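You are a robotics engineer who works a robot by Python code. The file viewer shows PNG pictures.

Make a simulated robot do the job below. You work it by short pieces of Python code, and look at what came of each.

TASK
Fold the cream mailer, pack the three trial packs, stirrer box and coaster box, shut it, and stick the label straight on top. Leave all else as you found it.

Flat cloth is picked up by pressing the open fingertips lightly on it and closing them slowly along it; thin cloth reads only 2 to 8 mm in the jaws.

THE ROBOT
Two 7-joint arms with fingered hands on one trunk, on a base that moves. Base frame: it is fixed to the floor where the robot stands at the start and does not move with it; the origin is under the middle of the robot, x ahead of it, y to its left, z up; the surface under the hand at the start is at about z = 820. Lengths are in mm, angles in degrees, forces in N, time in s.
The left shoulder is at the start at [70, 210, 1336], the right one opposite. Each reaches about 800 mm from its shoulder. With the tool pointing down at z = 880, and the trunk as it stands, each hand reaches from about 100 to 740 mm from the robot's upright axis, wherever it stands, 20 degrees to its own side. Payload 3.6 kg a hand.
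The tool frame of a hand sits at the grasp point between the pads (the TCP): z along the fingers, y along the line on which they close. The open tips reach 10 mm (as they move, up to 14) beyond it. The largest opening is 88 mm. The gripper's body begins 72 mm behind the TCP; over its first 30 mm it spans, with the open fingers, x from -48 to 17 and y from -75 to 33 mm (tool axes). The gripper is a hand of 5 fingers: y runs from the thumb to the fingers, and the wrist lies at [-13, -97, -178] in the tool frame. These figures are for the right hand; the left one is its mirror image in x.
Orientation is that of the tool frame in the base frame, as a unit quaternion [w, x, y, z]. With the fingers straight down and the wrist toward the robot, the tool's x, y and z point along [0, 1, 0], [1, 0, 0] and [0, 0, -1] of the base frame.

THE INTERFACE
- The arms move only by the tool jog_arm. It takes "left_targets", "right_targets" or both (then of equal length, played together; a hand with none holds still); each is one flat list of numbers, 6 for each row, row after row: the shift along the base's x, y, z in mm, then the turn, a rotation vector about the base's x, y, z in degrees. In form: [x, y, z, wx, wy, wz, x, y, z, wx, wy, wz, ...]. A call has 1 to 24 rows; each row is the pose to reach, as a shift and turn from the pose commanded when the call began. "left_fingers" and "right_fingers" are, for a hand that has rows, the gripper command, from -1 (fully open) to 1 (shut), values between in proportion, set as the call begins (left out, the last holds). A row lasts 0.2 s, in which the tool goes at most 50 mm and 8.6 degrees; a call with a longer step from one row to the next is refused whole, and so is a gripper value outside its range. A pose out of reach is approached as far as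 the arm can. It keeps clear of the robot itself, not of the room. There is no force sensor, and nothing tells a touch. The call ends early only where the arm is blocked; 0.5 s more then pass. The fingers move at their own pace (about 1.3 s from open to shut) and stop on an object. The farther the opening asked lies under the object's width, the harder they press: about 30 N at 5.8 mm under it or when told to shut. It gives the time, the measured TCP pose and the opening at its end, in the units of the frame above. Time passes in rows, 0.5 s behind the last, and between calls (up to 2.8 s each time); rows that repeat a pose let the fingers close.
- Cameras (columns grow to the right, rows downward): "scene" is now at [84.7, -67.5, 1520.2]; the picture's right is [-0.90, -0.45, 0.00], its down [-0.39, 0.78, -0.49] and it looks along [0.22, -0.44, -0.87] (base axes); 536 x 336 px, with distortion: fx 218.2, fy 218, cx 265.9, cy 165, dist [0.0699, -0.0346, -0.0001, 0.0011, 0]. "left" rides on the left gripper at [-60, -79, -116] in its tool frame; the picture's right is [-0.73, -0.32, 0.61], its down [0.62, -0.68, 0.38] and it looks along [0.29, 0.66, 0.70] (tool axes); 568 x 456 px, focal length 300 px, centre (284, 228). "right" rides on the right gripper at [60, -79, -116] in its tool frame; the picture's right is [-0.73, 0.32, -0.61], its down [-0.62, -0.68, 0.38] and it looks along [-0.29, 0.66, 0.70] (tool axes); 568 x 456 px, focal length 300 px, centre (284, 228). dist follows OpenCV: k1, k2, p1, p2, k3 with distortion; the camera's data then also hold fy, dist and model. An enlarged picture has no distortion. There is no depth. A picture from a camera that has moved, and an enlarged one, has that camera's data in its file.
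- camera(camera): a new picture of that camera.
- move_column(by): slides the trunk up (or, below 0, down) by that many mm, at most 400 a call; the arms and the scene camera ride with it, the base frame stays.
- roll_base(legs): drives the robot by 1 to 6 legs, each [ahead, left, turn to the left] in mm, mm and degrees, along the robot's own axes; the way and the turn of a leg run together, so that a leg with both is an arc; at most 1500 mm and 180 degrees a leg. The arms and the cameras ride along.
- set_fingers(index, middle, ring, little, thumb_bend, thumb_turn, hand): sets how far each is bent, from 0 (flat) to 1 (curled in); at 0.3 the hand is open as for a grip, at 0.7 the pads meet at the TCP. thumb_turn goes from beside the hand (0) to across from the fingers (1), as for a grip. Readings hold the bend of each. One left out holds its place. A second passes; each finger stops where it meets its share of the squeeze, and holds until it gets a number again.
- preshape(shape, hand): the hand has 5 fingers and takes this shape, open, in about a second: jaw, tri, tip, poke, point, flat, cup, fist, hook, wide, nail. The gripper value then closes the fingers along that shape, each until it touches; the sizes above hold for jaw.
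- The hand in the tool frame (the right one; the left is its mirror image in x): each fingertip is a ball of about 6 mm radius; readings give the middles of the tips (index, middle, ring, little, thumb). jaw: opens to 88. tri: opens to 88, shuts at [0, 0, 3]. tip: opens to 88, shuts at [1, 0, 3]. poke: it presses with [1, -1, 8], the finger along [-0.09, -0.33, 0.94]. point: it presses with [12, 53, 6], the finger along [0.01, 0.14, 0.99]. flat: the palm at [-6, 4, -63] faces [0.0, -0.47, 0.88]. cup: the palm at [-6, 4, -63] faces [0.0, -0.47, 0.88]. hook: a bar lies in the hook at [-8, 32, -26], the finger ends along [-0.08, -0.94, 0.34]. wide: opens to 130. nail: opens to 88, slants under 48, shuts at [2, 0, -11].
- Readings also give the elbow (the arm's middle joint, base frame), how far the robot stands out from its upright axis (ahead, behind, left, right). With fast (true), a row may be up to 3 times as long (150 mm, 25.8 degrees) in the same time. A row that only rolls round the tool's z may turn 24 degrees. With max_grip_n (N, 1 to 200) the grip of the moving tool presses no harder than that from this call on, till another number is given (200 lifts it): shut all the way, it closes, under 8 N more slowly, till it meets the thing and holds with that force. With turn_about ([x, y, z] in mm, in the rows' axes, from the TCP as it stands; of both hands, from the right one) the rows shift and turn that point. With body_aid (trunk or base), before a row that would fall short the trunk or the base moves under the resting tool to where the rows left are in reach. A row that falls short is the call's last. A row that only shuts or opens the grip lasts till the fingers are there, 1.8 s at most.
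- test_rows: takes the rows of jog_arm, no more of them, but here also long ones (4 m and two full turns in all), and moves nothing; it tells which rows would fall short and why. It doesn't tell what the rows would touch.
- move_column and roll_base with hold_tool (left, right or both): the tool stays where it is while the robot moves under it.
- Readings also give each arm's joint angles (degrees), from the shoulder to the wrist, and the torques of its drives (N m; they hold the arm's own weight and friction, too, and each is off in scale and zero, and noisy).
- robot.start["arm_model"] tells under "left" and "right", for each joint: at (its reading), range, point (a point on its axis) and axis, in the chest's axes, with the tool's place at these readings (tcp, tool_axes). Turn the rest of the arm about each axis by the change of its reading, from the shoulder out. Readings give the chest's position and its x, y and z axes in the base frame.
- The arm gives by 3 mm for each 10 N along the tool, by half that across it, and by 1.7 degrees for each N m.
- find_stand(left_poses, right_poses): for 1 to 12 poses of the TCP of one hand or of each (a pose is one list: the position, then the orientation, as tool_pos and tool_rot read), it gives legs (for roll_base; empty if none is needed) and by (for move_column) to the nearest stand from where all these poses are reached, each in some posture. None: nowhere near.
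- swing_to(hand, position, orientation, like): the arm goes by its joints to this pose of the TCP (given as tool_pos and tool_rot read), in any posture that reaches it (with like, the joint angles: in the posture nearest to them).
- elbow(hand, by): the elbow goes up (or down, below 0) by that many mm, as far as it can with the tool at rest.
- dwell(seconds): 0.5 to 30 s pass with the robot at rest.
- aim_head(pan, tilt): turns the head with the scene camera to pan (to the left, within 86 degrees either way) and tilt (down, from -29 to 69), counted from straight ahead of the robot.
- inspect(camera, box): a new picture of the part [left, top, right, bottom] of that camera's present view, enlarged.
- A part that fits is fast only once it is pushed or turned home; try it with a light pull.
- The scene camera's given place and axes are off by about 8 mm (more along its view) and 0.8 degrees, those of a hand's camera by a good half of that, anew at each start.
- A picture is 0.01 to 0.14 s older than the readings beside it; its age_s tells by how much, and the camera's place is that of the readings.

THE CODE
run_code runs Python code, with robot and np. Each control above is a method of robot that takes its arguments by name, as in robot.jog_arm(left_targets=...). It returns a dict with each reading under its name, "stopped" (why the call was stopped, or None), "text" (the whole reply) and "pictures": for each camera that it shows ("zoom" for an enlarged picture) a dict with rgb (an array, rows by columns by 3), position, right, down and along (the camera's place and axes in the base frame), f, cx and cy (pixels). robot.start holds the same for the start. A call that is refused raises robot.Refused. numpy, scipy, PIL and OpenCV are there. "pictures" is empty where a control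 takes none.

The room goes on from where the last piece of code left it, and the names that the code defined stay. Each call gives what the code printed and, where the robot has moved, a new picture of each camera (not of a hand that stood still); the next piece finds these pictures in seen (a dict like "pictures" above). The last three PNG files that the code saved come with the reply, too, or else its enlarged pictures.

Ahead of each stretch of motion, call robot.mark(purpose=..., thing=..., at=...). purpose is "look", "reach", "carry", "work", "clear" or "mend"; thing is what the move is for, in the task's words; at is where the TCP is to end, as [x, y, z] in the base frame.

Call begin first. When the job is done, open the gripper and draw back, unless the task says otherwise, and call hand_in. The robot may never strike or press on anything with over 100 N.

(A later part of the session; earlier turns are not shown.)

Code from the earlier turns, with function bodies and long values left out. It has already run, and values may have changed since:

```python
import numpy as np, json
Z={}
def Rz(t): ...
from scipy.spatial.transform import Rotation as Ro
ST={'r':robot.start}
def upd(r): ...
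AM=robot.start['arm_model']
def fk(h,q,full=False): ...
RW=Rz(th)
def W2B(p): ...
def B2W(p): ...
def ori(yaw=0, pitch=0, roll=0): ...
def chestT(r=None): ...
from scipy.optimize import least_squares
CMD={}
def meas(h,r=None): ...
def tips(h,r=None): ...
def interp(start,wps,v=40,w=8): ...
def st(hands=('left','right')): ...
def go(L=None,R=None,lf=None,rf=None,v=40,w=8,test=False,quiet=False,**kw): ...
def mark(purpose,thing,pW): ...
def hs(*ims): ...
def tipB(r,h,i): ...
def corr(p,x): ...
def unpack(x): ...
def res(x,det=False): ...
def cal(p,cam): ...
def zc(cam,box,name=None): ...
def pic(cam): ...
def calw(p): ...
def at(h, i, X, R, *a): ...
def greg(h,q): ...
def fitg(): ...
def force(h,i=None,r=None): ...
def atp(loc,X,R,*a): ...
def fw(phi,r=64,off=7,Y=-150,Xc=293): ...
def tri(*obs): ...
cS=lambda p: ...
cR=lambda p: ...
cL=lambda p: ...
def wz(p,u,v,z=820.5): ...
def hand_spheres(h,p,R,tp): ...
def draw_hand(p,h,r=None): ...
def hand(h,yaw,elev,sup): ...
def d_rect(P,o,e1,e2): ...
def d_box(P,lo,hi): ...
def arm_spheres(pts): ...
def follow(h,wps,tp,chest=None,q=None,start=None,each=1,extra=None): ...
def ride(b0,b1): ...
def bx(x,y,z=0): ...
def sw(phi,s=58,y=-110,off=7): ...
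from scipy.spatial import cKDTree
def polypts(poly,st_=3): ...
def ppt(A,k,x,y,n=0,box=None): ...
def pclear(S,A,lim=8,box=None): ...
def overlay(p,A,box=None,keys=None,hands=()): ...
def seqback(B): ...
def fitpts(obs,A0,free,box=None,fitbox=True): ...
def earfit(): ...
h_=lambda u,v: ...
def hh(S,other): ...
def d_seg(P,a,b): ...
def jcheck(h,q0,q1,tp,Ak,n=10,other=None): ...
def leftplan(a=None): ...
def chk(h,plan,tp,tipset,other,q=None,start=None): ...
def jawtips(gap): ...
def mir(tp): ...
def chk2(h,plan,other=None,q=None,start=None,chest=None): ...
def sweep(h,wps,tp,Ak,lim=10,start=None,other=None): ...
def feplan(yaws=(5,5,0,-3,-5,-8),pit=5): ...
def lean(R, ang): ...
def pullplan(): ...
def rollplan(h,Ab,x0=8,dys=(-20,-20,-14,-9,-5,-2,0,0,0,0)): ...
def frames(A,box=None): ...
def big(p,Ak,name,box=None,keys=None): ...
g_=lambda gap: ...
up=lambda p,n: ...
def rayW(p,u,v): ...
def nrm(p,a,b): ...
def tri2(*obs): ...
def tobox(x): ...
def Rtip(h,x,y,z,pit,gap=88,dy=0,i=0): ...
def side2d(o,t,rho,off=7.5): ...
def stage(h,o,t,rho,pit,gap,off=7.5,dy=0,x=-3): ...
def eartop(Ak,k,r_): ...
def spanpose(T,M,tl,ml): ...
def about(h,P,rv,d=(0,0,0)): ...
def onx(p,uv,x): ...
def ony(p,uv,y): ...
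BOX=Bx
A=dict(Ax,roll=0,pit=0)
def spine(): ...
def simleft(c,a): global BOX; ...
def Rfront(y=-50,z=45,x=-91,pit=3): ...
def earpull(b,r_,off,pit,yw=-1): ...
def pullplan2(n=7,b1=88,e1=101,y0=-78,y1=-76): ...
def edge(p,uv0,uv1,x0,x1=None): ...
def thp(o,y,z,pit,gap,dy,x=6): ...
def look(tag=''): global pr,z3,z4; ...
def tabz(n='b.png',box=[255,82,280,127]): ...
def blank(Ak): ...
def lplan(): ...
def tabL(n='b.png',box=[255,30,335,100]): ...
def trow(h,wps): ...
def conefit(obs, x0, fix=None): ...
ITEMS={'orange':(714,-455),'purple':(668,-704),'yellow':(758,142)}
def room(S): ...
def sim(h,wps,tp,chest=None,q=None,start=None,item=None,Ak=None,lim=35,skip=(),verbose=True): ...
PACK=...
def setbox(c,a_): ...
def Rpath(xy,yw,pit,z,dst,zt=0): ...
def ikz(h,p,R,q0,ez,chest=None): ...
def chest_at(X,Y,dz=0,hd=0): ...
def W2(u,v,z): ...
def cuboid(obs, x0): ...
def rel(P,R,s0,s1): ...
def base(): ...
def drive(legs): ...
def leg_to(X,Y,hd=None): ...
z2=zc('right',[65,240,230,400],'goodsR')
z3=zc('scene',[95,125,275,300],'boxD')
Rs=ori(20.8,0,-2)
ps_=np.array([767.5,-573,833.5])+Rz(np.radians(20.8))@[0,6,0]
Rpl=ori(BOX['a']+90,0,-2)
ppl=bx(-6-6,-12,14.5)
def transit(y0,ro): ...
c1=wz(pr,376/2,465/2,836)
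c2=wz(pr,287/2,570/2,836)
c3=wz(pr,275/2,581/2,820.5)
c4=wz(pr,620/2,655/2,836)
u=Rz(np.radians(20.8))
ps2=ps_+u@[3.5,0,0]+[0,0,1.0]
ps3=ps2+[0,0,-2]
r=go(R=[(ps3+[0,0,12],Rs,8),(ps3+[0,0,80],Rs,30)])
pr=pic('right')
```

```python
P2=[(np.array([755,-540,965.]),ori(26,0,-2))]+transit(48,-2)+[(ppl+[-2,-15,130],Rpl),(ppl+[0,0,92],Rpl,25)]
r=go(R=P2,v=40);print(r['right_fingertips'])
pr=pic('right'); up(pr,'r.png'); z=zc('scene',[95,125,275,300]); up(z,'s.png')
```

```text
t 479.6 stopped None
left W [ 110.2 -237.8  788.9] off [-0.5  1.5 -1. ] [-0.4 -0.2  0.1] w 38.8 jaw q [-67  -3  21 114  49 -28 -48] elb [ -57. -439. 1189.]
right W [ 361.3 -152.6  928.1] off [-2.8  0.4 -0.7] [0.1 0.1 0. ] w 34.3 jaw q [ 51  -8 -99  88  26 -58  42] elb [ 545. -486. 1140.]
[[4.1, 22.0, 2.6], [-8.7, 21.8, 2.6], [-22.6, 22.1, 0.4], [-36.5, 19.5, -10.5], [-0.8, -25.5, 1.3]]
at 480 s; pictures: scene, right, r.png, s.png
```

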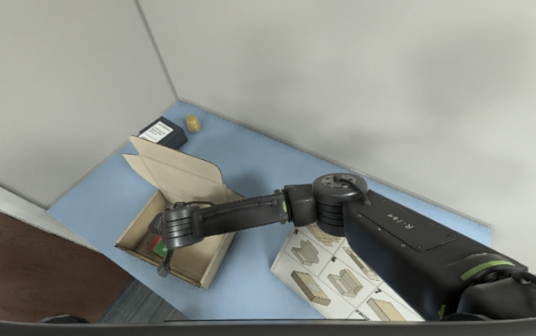

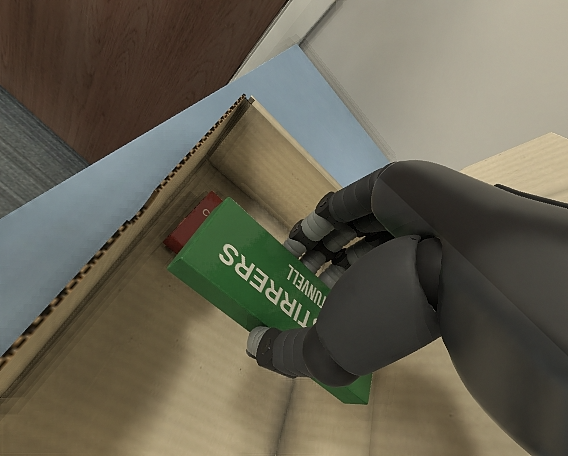

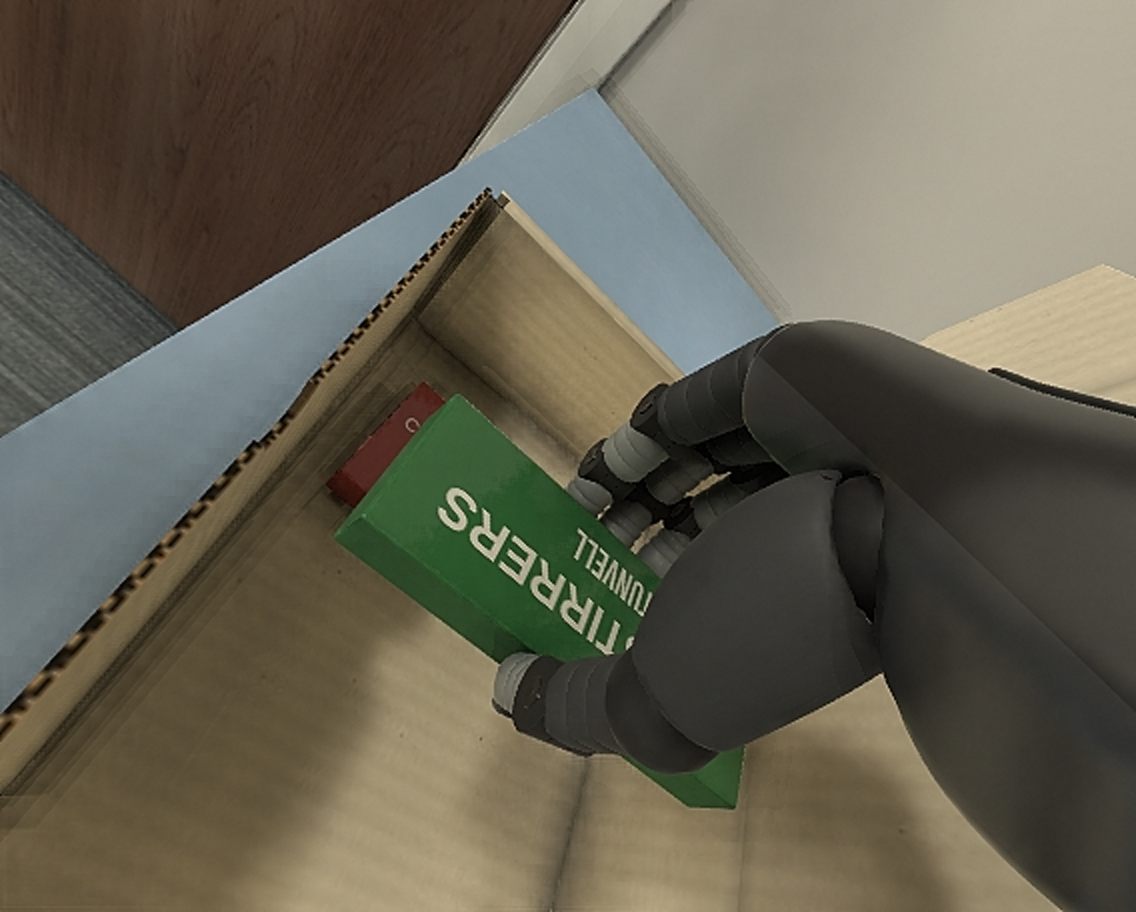

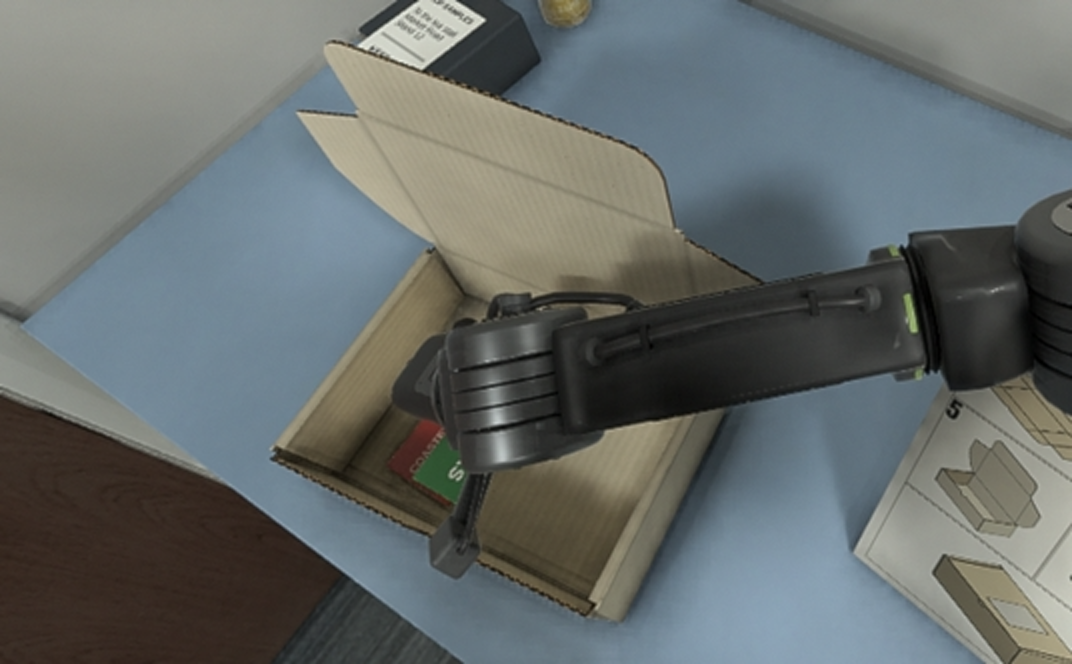

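```python
print(wz(z3,843/2,583/2,826),wz(z,857/2,553/2,826), wz(z3,10,163),wz(z,10,163))
ps=pic('scene'); up(ps,'s.png'); big(z,A,'c.png')
zz=zc('scene',[250,200,420,325]); up(zz,'a.png')
print(force('right'))
```

```text
[ 409.1 -414.7  826. ] [ 430.7 -411.4  826. ] [234.7 317.5 820.5] [233.8 317.2 820.5]
(array([-0.1, -1.4,  4.5]), array([ 0.9, -2. , -0.6, -0.4,  0. , -0.2, -1.6]))
at 480 s; pictures: s.png, c.png, a.png
```

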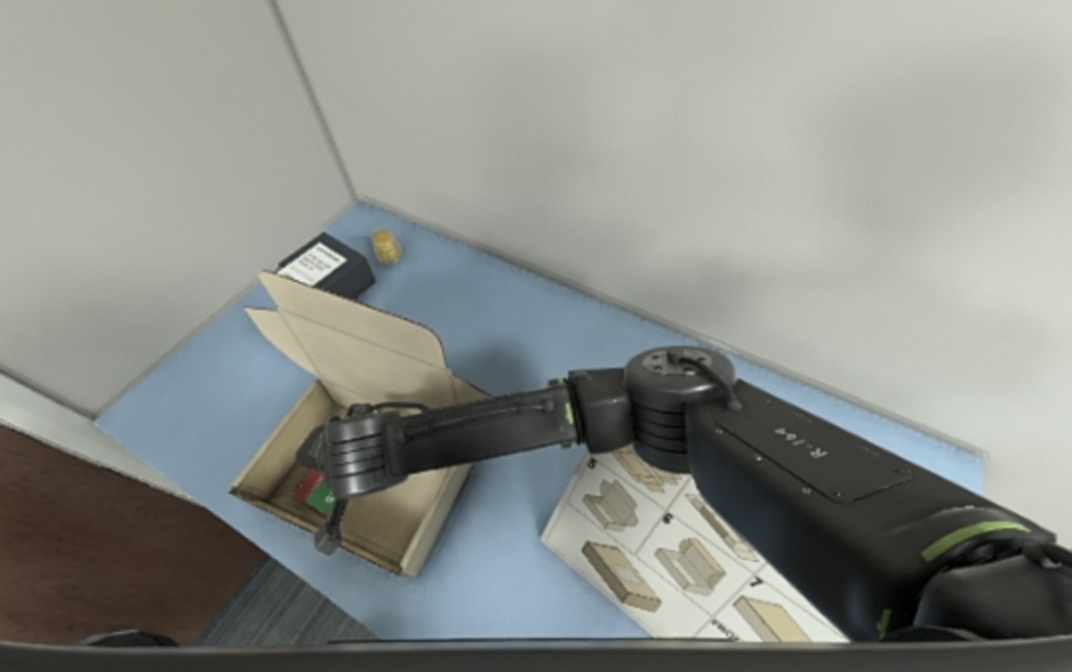

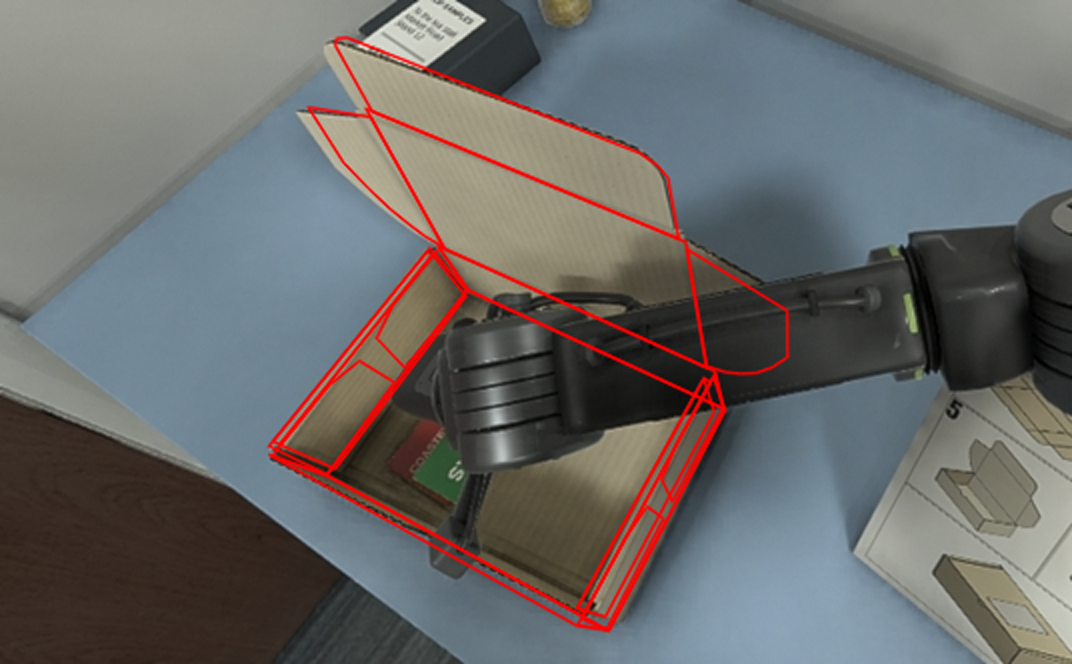

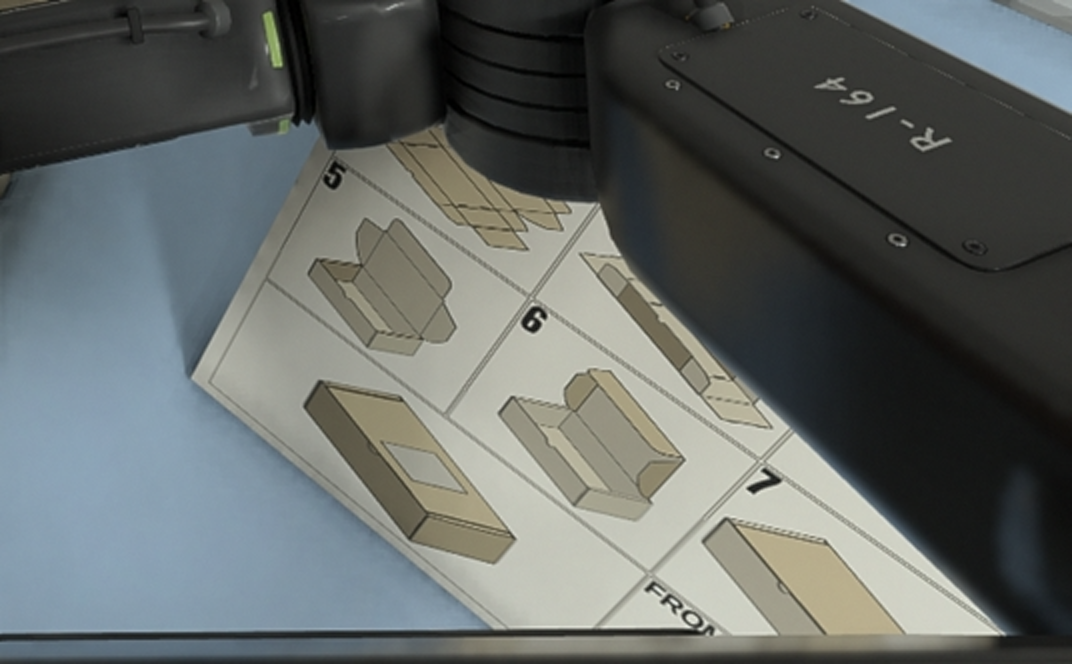

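```python
mark('mend','stirrer box',CMD['right'][0])
r=upd(robot.elbow(hand='right',by=110)); st()
ps=pic('scene'); up(ps,'s.png'); zz=zc('scene',[250,200,420,325]); up(zz,'a.png')
```

```text
t 480.9 stopped None
left W [ 110.6 -237.9  788.9] off [-0.2  1.4 -1. ] [-0.4 -0.2  0.1] w 38.8 jaw q [-67  -3  21 114  49 -28 -48] elb [ -57. -439. 1189.]
right W [ 362.9 -153.4  928.4] off [-1.1 -0.4 -0.4] [ 0.3 -0.  -0.1] w 33.7 jaw q [  76  -18 -123   88   34  -44   73] elb [ 564. -427. 1250.]
at 481 s; pictures: scene, s.png, a.png
```

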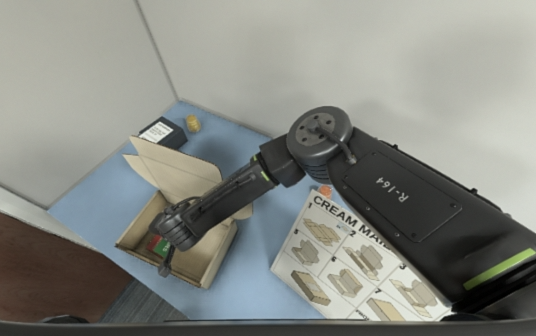

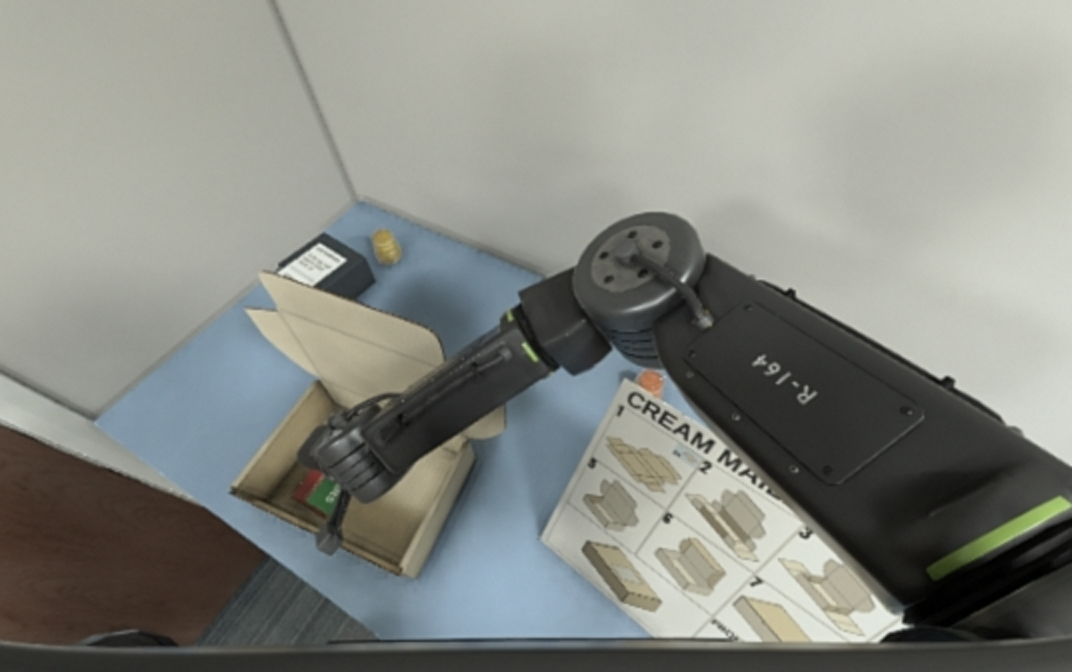

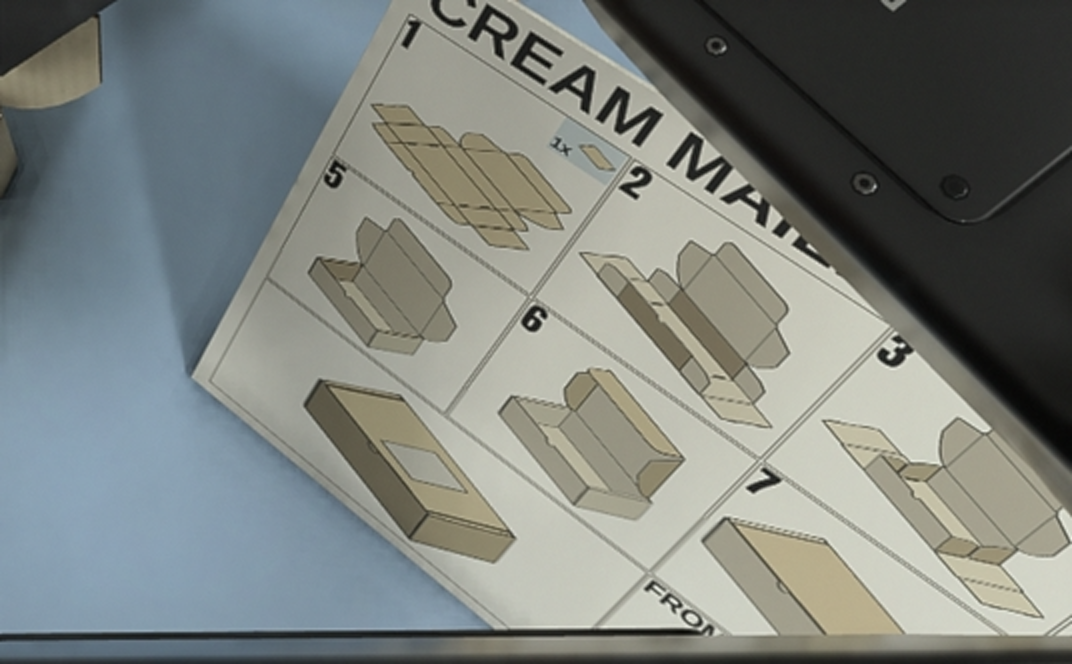

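```python
print('TL',wz(ps,625/2,379/2,1084),'BL',wz(zz,192/2,377/2,826),'B2',wz(zz,490/2,628/2,826))
mark('carry','stirrer box',ppl)
ppl=bx(-10,-12,14.3)
r=go(R=[(ppl+[0,0,45],Rpl,25)])
```

```text
TL [ 581.  -430.4 1084. ] BL [ 430.4 -408.8  826. ] B2 [ 403.4 -586.3  826. ]
t 482.5 stopped None
left W [ 110.3 -237.7  788.8] off [-0.4  1.5 -1.1] [-0.4 -0.2  0.1] w 38.8 jaw q [-67  -3  21 114  49 -28 -48] elb [ -57. -439. 1189.]
right W [ 363.1 -152.7  881.8] off [-3.   0.2  0.2] [ 0.3 -0.  -0.1] w 33.7 jaw q [  65  -16 -122   80   29  -42   67] elb [ 548. -445. 1201.]
at 482 s; pictures: scene, right
```

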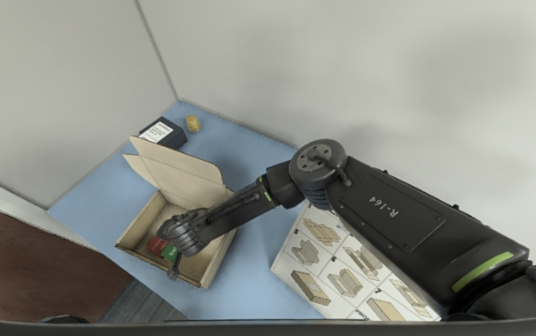

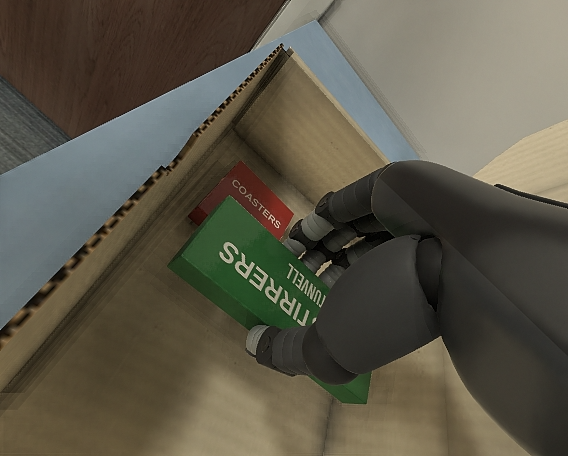

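```python
ppl=bx(-10,-12,13.9)
r=go(R=[(ppl+[0,0,14],Rpl,20),(ppl,Rpl,7)]); print(tips('right').round(1),force('right')[0])
```

```text
t 483.6 stopped None
left W [ 110.3 -237.9  788.9] off [-0.5  1.4 -1. ] [-0.4 -0.2  0.1] w 38.8 jaw q [-67  -3  21 114  49 -28 -48] elb [ -57. -439. 1189.]
right W [ 364.6 -151.8  836.7] off [-1.5  1.   0.5] [ 0.2 -0.  -0.1] w 33.5 jaw q [  52  -14 -116   70   24  -40   55] elb [ 526. -466. 1145.]
[[ 357.9 -130.8  834.4]
 [ 371.5 -129.3  834.5]
 [ 385.2 -127.8  837.2]
 [ 398.9 -129.3  848.6]
 [ 366.3 -177.3  833.2]] [ 0.4 -2.8  5.9]
at 484 s; pictures: scene, right
```

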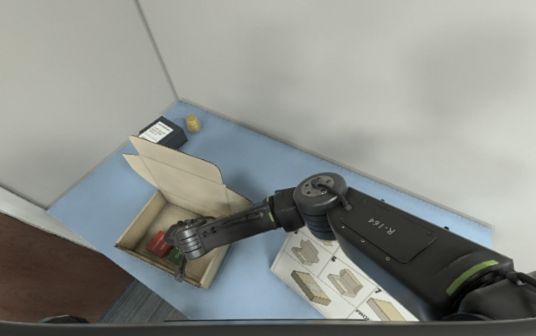

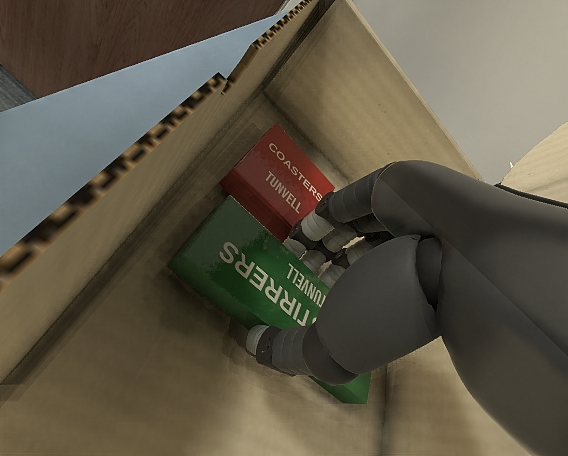

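```python
print(r['trunk travel left (down, up)'])
mark('clear','stirrer box',ppl+[0,0,64])
r=go(R=[(ppl,Rpl)],rf=g_(48),quiet=True); print(r['right_width'],r['right_fingertips'])
c0=ST['r']['chest position'][2]
r=upd(robot.move_column(by=64)); dzc=r['chest position'][2]-c0; print(dzc)
for h in CMD: CMD[h]=(CMD[h][0]+[0,0,dzc],CMD[h][1])
st()
pr=pic('right'); up(pr,'r.png')
```

```text
[-868.0, 72.0]
46.7 [[4.4, 28.6, 4.3], [-9.5, 30.1, 2.6], [-22.2, 30.3, -0.7], [-35.7, 32.2, -9.8], [0.6, -31.1, 3.1]]
65.19999999999982
t 486.0 stopped None
left W [ 110.3 -238.2  852.2] off [-0.5  1.1 -2.9] [-0.4 -0.4  0.1] w 38.8 jaw q [-67  -3  21 113  49 -28 -48] elb [ -60. -436. 1251.]
right W [ 365.2 -151.2  899.8] off [-0.9  1.6 -1.6] [ 0.2 -0.  -0.1] w 46.9 jaw q [  52  -14 -116   70   24  -40   54] elb [ 526. -467. 1209.]
at 486 s; pictures: scene, right, left, r.png
```

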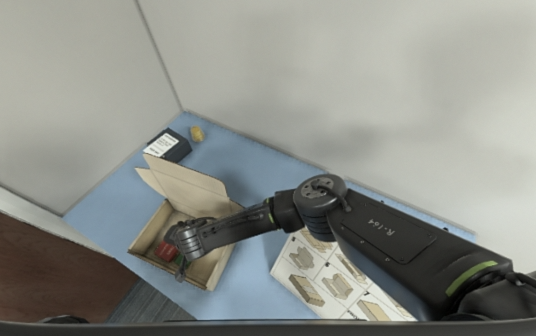

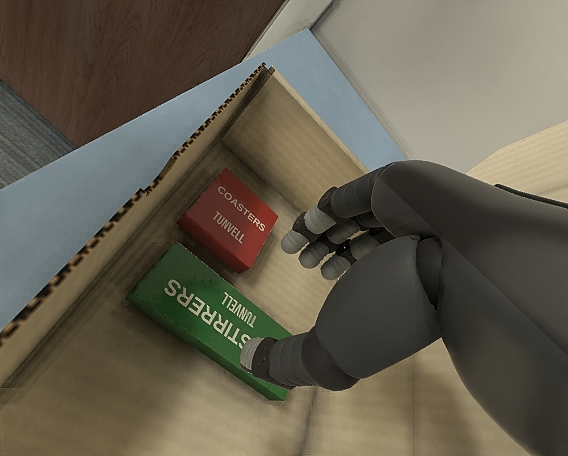

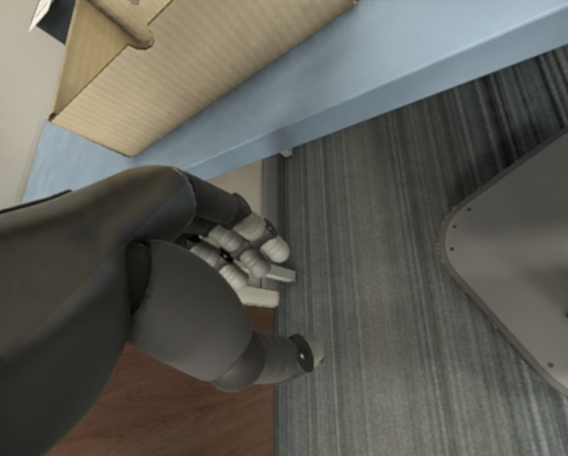

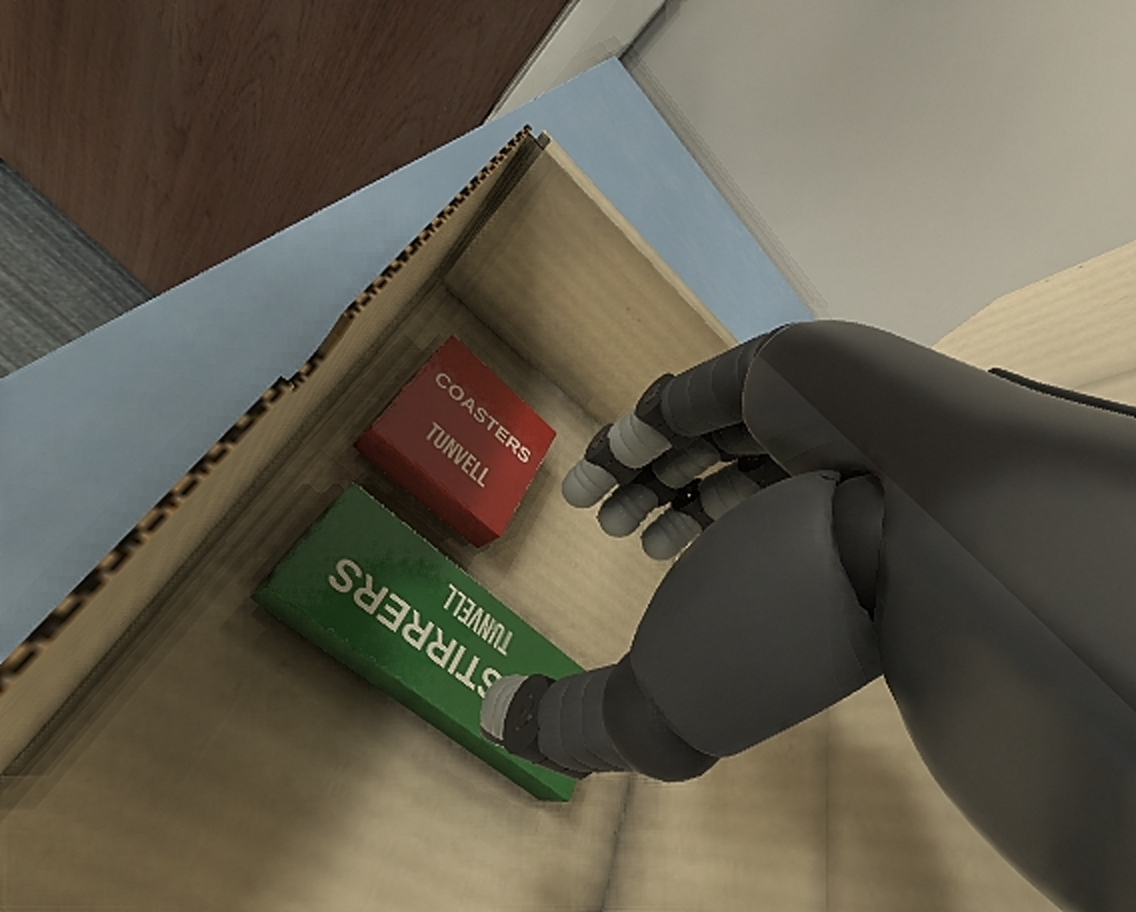

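```python
def room(S):
    P=S[:,:3];r=S[:,3]
    D={'table':d_box(P,(232,-960,790),(880,305,820.5)),'sheet':np.minimum(d_rect(P,(430,-409,828),(-62,-411,0),(151,-22,256)),d_rect(P,(430,-409,826),(-62,-411,0),(189,-29,0)))-3,
       'cup':d_box(P,(272,-665,820),(348,-585,885)),'wall':np.maximum(322-P[:,1],0),'bwall':np.maximum(882-P[:,0],0),'disp':np.minimum(d_box(P,(585,117,820),(703,250,900)),d_box(P,(550,135,893),(600,225,905))),
       'handle':np.minimum(d_seg(P,(100,355,1020),(100,295,1020)),d_seg(P,(100,295,1020),(-25,295,1020)))-12}
    return {k:round(float((d-r).min())) for k,d in D.items()}
def ikd(h,pW,RWt,q0,wq=0.03,chest=None,mg=15,k=0.05):
    c,C=chest or chestT(); p=C.T@(W2B(pW)-c);R=C.T@RW@RWt
    rg=np.array(AM[h]['range']);q0=np.clip(np.array(q0,float),rg[:,0]+.1,rg[:,1]-.1)
    def f(q):
        P,Q,pts,_=fk(h,q,True)
        return np.r_[P-p,np.degrees(Ro.from_matrix(Q@R.T).as_rotvec())*3,wq*(q-q0),k*(np.maximum(rg[:,0]+mg-q,0)+np.maximum(q-rg[:,1]+mg,0))]
    s=least_squares(f,q0,bounds=(rg[:,0],rg[:,1]),max_nfev=60);P,Q,pts,_=fk(h,s.x,True)
    return s.x,np.linalg.norm(s.fun[:6]),np.array([B2W(c+C@x) for x in pts])
def simd(h,wps,tp,chest=None,q=None,start=None,item=None,Ak=None,lim=35,skip=(),k=0.05):
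    q=np.array(ST['r'][h+'_joint angles']) if q is None else np.array(q,float);cur=start or CMD[h];Ak=Ak or A;PA=cKDTree(blank(Ak))
    for j,wp in enumerate(wps):
        m={};em=0
        for p,R in interp(cur,[wp[:2]],25,8):
            q,e,pts=ikd(h,p,R,q,chest=chest,k=k);em=max(em,e)
            G={'h':hand_spheres(h,p,R,tp),'a':np.r_[arm_spheres(pts),[[*pts[3],64]]]}
            if item is not None: G['i']=np.c_[p+item[:,:3]@R.T,item[:,3]]
            for g,S in G.items():
                d=room(S);d['box']=round(float((PA.query(S[:,:3])[0]-S[:,3]-1.5).min()))
                for n,xy in ITEMS.items(): d[n]=round(float((d_seg(S[:,:3],(*xy,845),(*xy,862))-26-S[:,3]).min()))
                for n,v in d.items():
                    if n not in skip: m[g+':'+n]=min(m.get(g+':'+n,999),v)
        cur=wp[:2]; print(j,p.round(),q.round().astype(int),'e%.0f'%em,'elb',pts[3].round(),{a_:b for a_,b in m.items() if b<lim})
    return q
ITEMS['orange']=(716.5,-458.5)
Ro_=ori(70,0,0);po=np.array([716.5,-458.5,863.])+Ro_[:,0]*2
Q1=[(np.array([363,-175,975.]),ori(95,0,-2)),(np.array([368,-255,1050.]),ori(95,0,-2)),(np.array([420,-320,1102.]),ori(92,0,0)),(np.array([610,-335,1100.]),ori(78,0,0)),(np.array([700,-420,1030.]),Ro_),(po+[0,0,60],Ro_),(po,Ro_)]
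q=simd('right',Q1,jawtips(66),lim=50)
```

```text
0 [ 363. -175.  975.] [  59   -7 -110   91   26  -53   55] e0 elb [ 566. -480. 1234.] {}
1 [ 368. -255. 1050.] [  66    4 -108  119   26  -67   61] e0 elb [ 618. -521. 1265.] {}
2 [ 420. -320. 1102.] [  75   21 -106  136   32  -66   64] e0 elb [ 667. -593. 1314.] {'h:box': 49}
3 [ 610. -335. 1100.] [  83   42 -107  122   47  -46   48] e0 elb [ 681. -701. 1362.] {'h:box': 22}
4 [ 700. -420. 1030.] [  78   55 -112  112   44  -31   41] e0 elb [ 661. -772. 1347.] {'h:sheet': 41}
5 [ 715. -458.  923.] [  63   52 -111   95   33  -17   42] e0 elb [ 647. -768. 1294.] {'h:sheet': 27, 'h:orange': 38}
6 [ 715. -458.  863.] [  53   46 -107   82   29  -11   43] e0 elb [ 636. -747. 1253.] {'h:table': 34, 'h:orange': 7}
at 486 s; pictures: none, as the robot has not moved
```

```python
Ro_=ori(92,0,0);po=np.array([716.5,-458.5,863.])+Ro_[:,0]*2
Q1=[(np.array([363,-175,975.]),ori(95,0,-2)),(np.array([368,-260,1050.]),ori(95,0,-2)),(np.array([420,-332,1104.]),ori(92,0,0)),(np.array([610,-335,1108.]),ori(92,0,0)),(np.array([705,-420,1040.]),Ro_),(po+[0,0,60],Ro_),(po,Ro_)]
q=simd('right',Q1,jawtips(64),lim=50)
print(PACK)
Rq=ori(BOX['a']+90,0,0);pq=bx(31,-68,44)
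Q2=[(po+[0,0,60],Ro_),(np.array([705,-420,1060.]),Ro_),(np.array([610,-340,1140.]),Ro_),(np.array([425,-335,1140.]),Ro_),(np.array([395,-270,1070.]),Rq),(pq+[-5,-5,130],Rq),(pq+[0,0,80],Rq),(pq,Rq)]
q2=simd('right',Q2,jawtips(44),q=q,start=(po,Ro_),item=PACK,lim=50,skip=('orange',))
go(R=Q1+Q2,test=True)
```

```text
0 [ 363. -175.  975.] [  59   -7 -110   91   26  -53   55] e0 elb [ 566. -480. 1234.] {}
1 [ 368. -260. 1050.] [  66    5 -108  120   26  -67   62] e0 elb [ 619. -524. 1265.] {}
2 [ 420. -332. 1104.] [  76   22 -108  139   31  -66   65] e0 elb [ 670. -600. 1321.] {}
3 [ 610. -335. 1108.] [  92   41 -114  118   62  -34   28] e0 elb [ 684. -697. 1395.] {'h:box': 30}
4 [ 705. -420. 1040.] [  87   52 -121  104   91  -22  -17] e0 elb [ 669. -758. 1375.] {}
5 [ 715. -459.  923.] [  65   50 -111   87  107  -16  -47] e0 elb [ 652. -758. 1297.] {'h:orange': 38}
6 [ 715. -459.  863.] [  51   44 -100   74  116  -18  -63] e0 elb [ 633. -741. 1245.] {'h:table': 34, 'h:orange': 6}
[[-2.00000000e+00  0.00000000e+00 -2.00000000e+00  2.10000000e+01]
 [-2.00000000e+00  0.00000000e+00  1.00000000e+01  2.30000000e+01]
 [-2.00000000e+00  0.00000000e+00  2.20000000e+01  2.40000000e+01]
 [ 1.60000000e+01  0.00000000e+00  3.60000000e+01  9.00000000e+00]
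 [ 1.07329888e+01  1.27228533e+01  3.60000000e+01  9.00000000e+00]
 [-1.98566612e+00  1.79999943e+01  3.60000000e+01  9.00000000e+00]
 [-1.47127096e+01  1.27431164e+01  3.60000000e+01  9.00000000e+00]
 [-1.99999772e+01  2.86677525e-02  3.60000000e+01  9.00000000e+00]
 [-1.47532358e+01 -1.27025579e+01  3.60000000e+01  9.00000000e+00]
 [-2.04300161e+00 -1.79999486e+01  3.60000000e+01  9.00000000e+00]
 [ 1.06923981e+01 -1.27633471e+01  3.60000000e+01  9.00000000e+00]]
0 [ 715. -459.  923.] [  64   50 -111   87  106  -17  -47] e0 elb [ 652. -759. 1296.] {'i:table': 16}
1 [ 705. -420. 1060.] [  86   55 -115  106   90  -27  -16] e0 elb [ 665. -770. 1374.] {}
2 [ 610. -340. 1140.] [  92   44 -108  121   68  -40   24] e0 elb [ 682. -712. 1399.] {}
3 [ 425. -335. 1140.] [  81   23 -103  142   39  -67   65] e0 elb [ 676. -603. 1349.] {}
4 [ 395. -270. 1070.] [  73   10 -109  124   31  -62   63] e0 elb [ 644. -541. 1301.] {}
5 [ 407. -210.  996.] [  67    2 -112  102   30  -50   58] e0 elb [ 613. -511. 1268.] {'h:box': 35, 'i:box': 43}
6 [ 412. -205.  946.] [  62    1 -115   92   26  -43   57] e0 elb [ 597. -512. 1242.] {'h:box': 24, 'i:box': 30}
7 [ 412. -205.  866.] [  52   -3 -118   76   19  -33   57] e0 elb [ 561. -512. 1200.] {'h:table': 37, 'h:box': 7, 'a:sheet': 34, 'a:box': 12, 'i:table': 0, 'i:box': -4}
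48 rows: every row is in reach
right fingertips at the last pose, as now bent (base frame): [[322.0, -298.0, 861.0], [335.0, -301.0, 862.0], [349.0, -305.0, 865.0], [362.0, -305.0, 875.0], [312.0, -358.0, 862.0]]
at 486 s; pictures: scene
```

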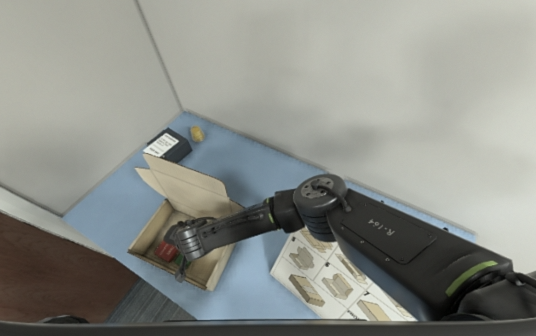

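```python
Ro_=ori(92,0,-6);po=np.array([716.5,-458.5,863.])+Rz(np.radians(92))@[0,2,0]
Q1=[(np.array([363,-170,975.]),ori(95,0,-2)),(np.array([368,-260,1050.]),ori(95,0,-2)),(np.array([420,-332,1104.]),ori(92,0,-2)),(np.array([610,-335,1108.]),ori(92,0,-4)),(np.array([705,-420,1040.]),Ro_),(po+[0,0,55],Ro_,35)]
mark('reach','orange trial pack',po)
r=go(R=Q1,rf=g_(64),v=42)
pr=pic('right'); up(pr,'r.png'); ps=pic('scene'); up(ps,'s.png')
```

```text
t 491.4 stopped None
left W [ 109.6 -239.5  853. ] off [-1.2 -0.2 -2.1] [-0.3 -0.2  0. ] w 38.8 jaw q [-67  -3  21 114  49 -28 -48] elb [ -60. -436. 1251.]
right W [ 710.6 -455.3  916.1] off [-3.9  3.2 -1.9] [ 0.1 -0.4  0.1] w 64.8 jaw q [  58   52 -104   92   70  -16  -19] elb [ 646. -771. 1279.]
at 491 s; pictures: scene, right, r.png, s.png
```

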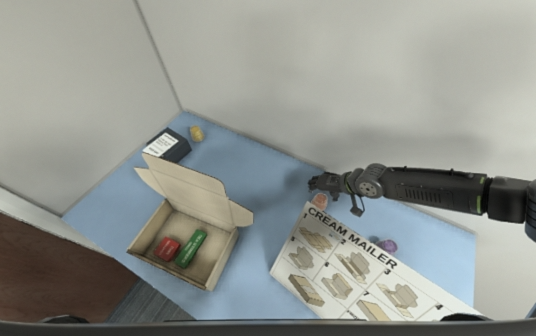

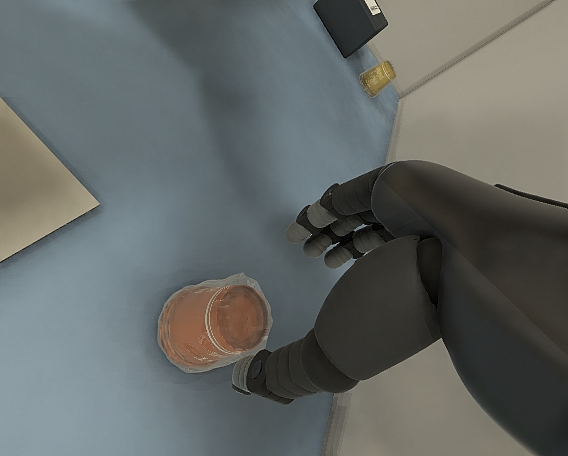

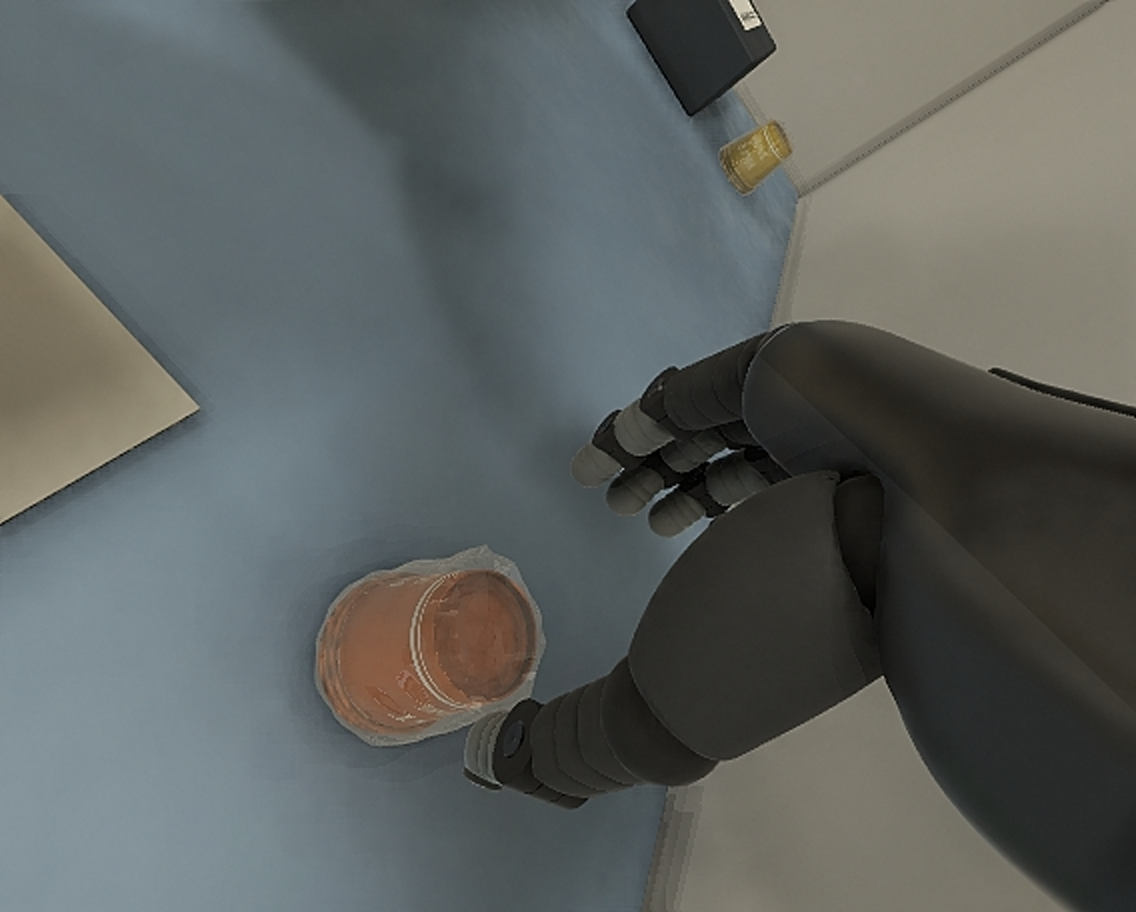

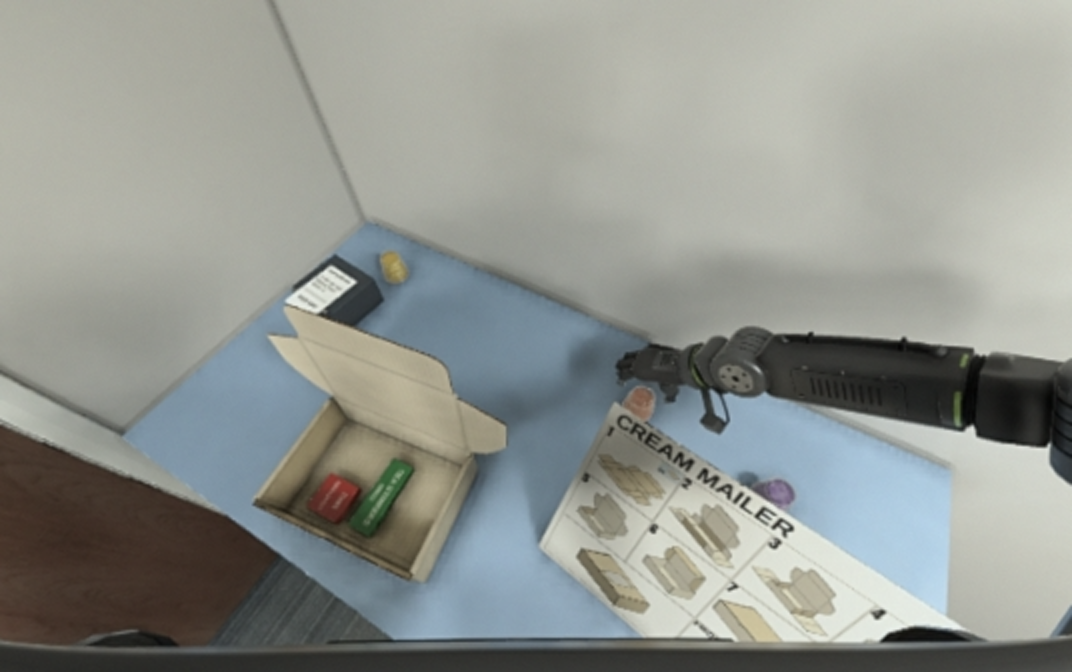

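```python
x=conefit([(pr,'top',[(480,571),(536,640),(490,704),(435,640),(448,590),(520,595),(522,685),(452,688)]),(pr,'bot',[(318,655),(335,605),(340,720),(378,742)])],[716,-458,26.3,18.3,58.5],fix=True)
zb=zc('scene',[115,180,255,300],'boxD2'); up(zb,'a.png')
zp=zc('scene',[365,228,410,262],'purpD'); up(zp,'b.png')
```

```text
[ 718.3 -461.6   26.1   18.    58.3] res 1.4
at 491 s; pictures: a.png, b.png
```

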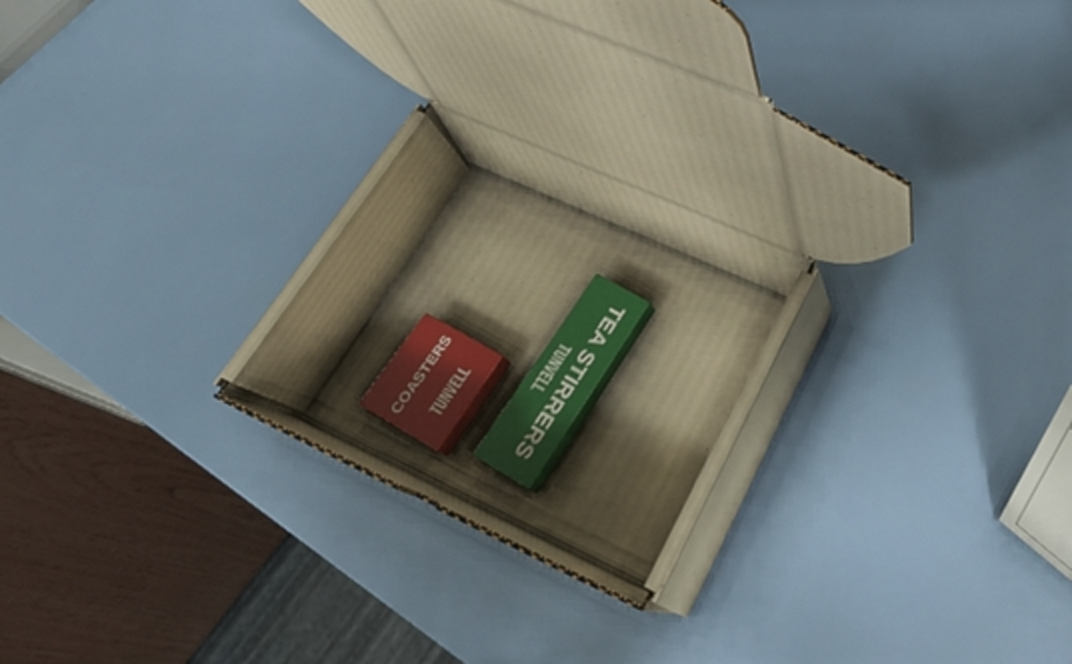

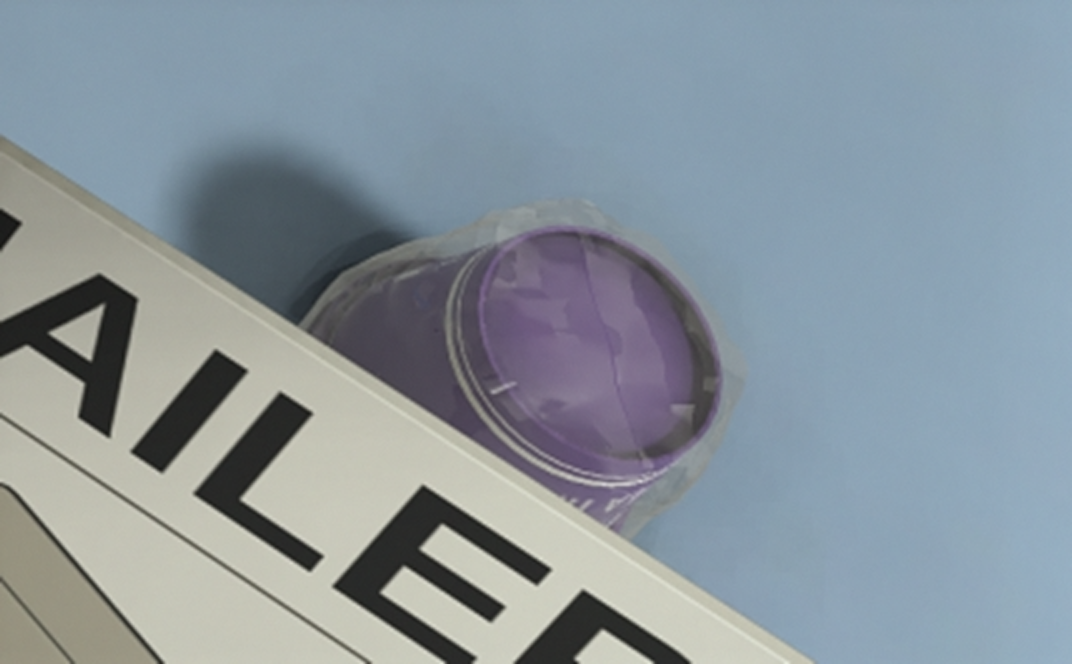

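```python
print([tobox(wz(zb,u/2,v/2,839)).round() for u,v in [(597,273),(650,303),(530,490),(473,455),(427,314),(503,357),(440,451),(360,401)]])
po=np.array([718.8,-463.0,861.])
r=go(R=[(po+[0,0,28],Ro_,25),(po,Ro_,14)],quiet=True);print(meas('right')[0].round(1),tips('right').round(1),r['right_elbow'])
```

```text
[array([54.,  4., 17.]), array([ 52., -35.,  17.]), array([-63., -31.,  17.]), array([-61.,   9.,  17.]), array([-8., 83., 17.]), array([-10.,  26.,  17.]), array([-67.,  28.,  17.]), array([-64.,  86.,  17.])]
[ 716.7 -461.8  861.9] [[ 710.9 -425.   857.2]
 [ 724.8 -422.5  859.6]
 [ 737.9 -422.7  864.6]
 [ 749.2 -422.5  876.6]
 [ 718.7 -500.1  858.6]] [356.6, -918.6, 1252.4]
at 493 s; pictures: scene, right
```

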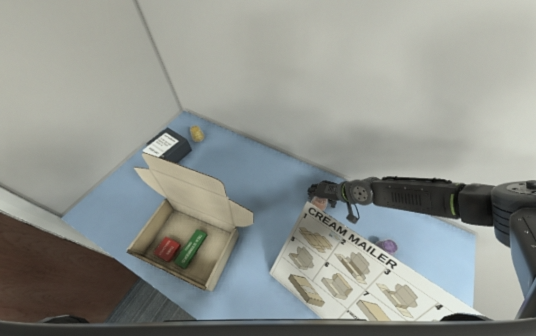

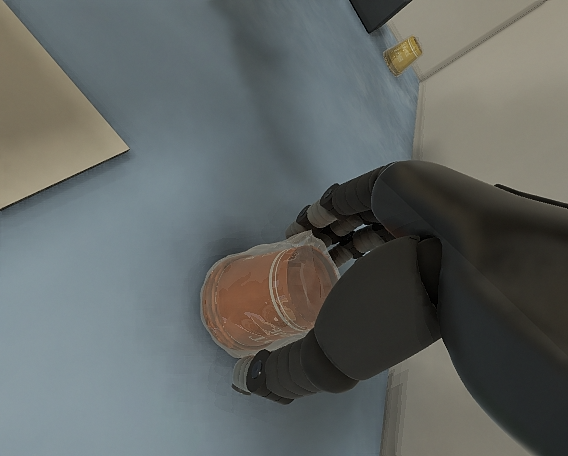

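```python
r=go(R=[(po,Ro_)],rf=1,max_grip_n=7,quiet=True);print(r['right_width'],r['right_fingertips'],meas('right')[0].round(1))
pr0=pic('right'); up(pr0,'a.png')
```

```text
39.1 [[5.3, 25.9, 2.5], [-8.9, 25.9, 2.6], [-23.4, 19.0, 0.8], [-36.2, 21.6, -9.9], [-0.1, -27.5, 2.8]] [ 716.5 -462.1  861.8]
at 495 s; pictures: scene, right, a.png
```

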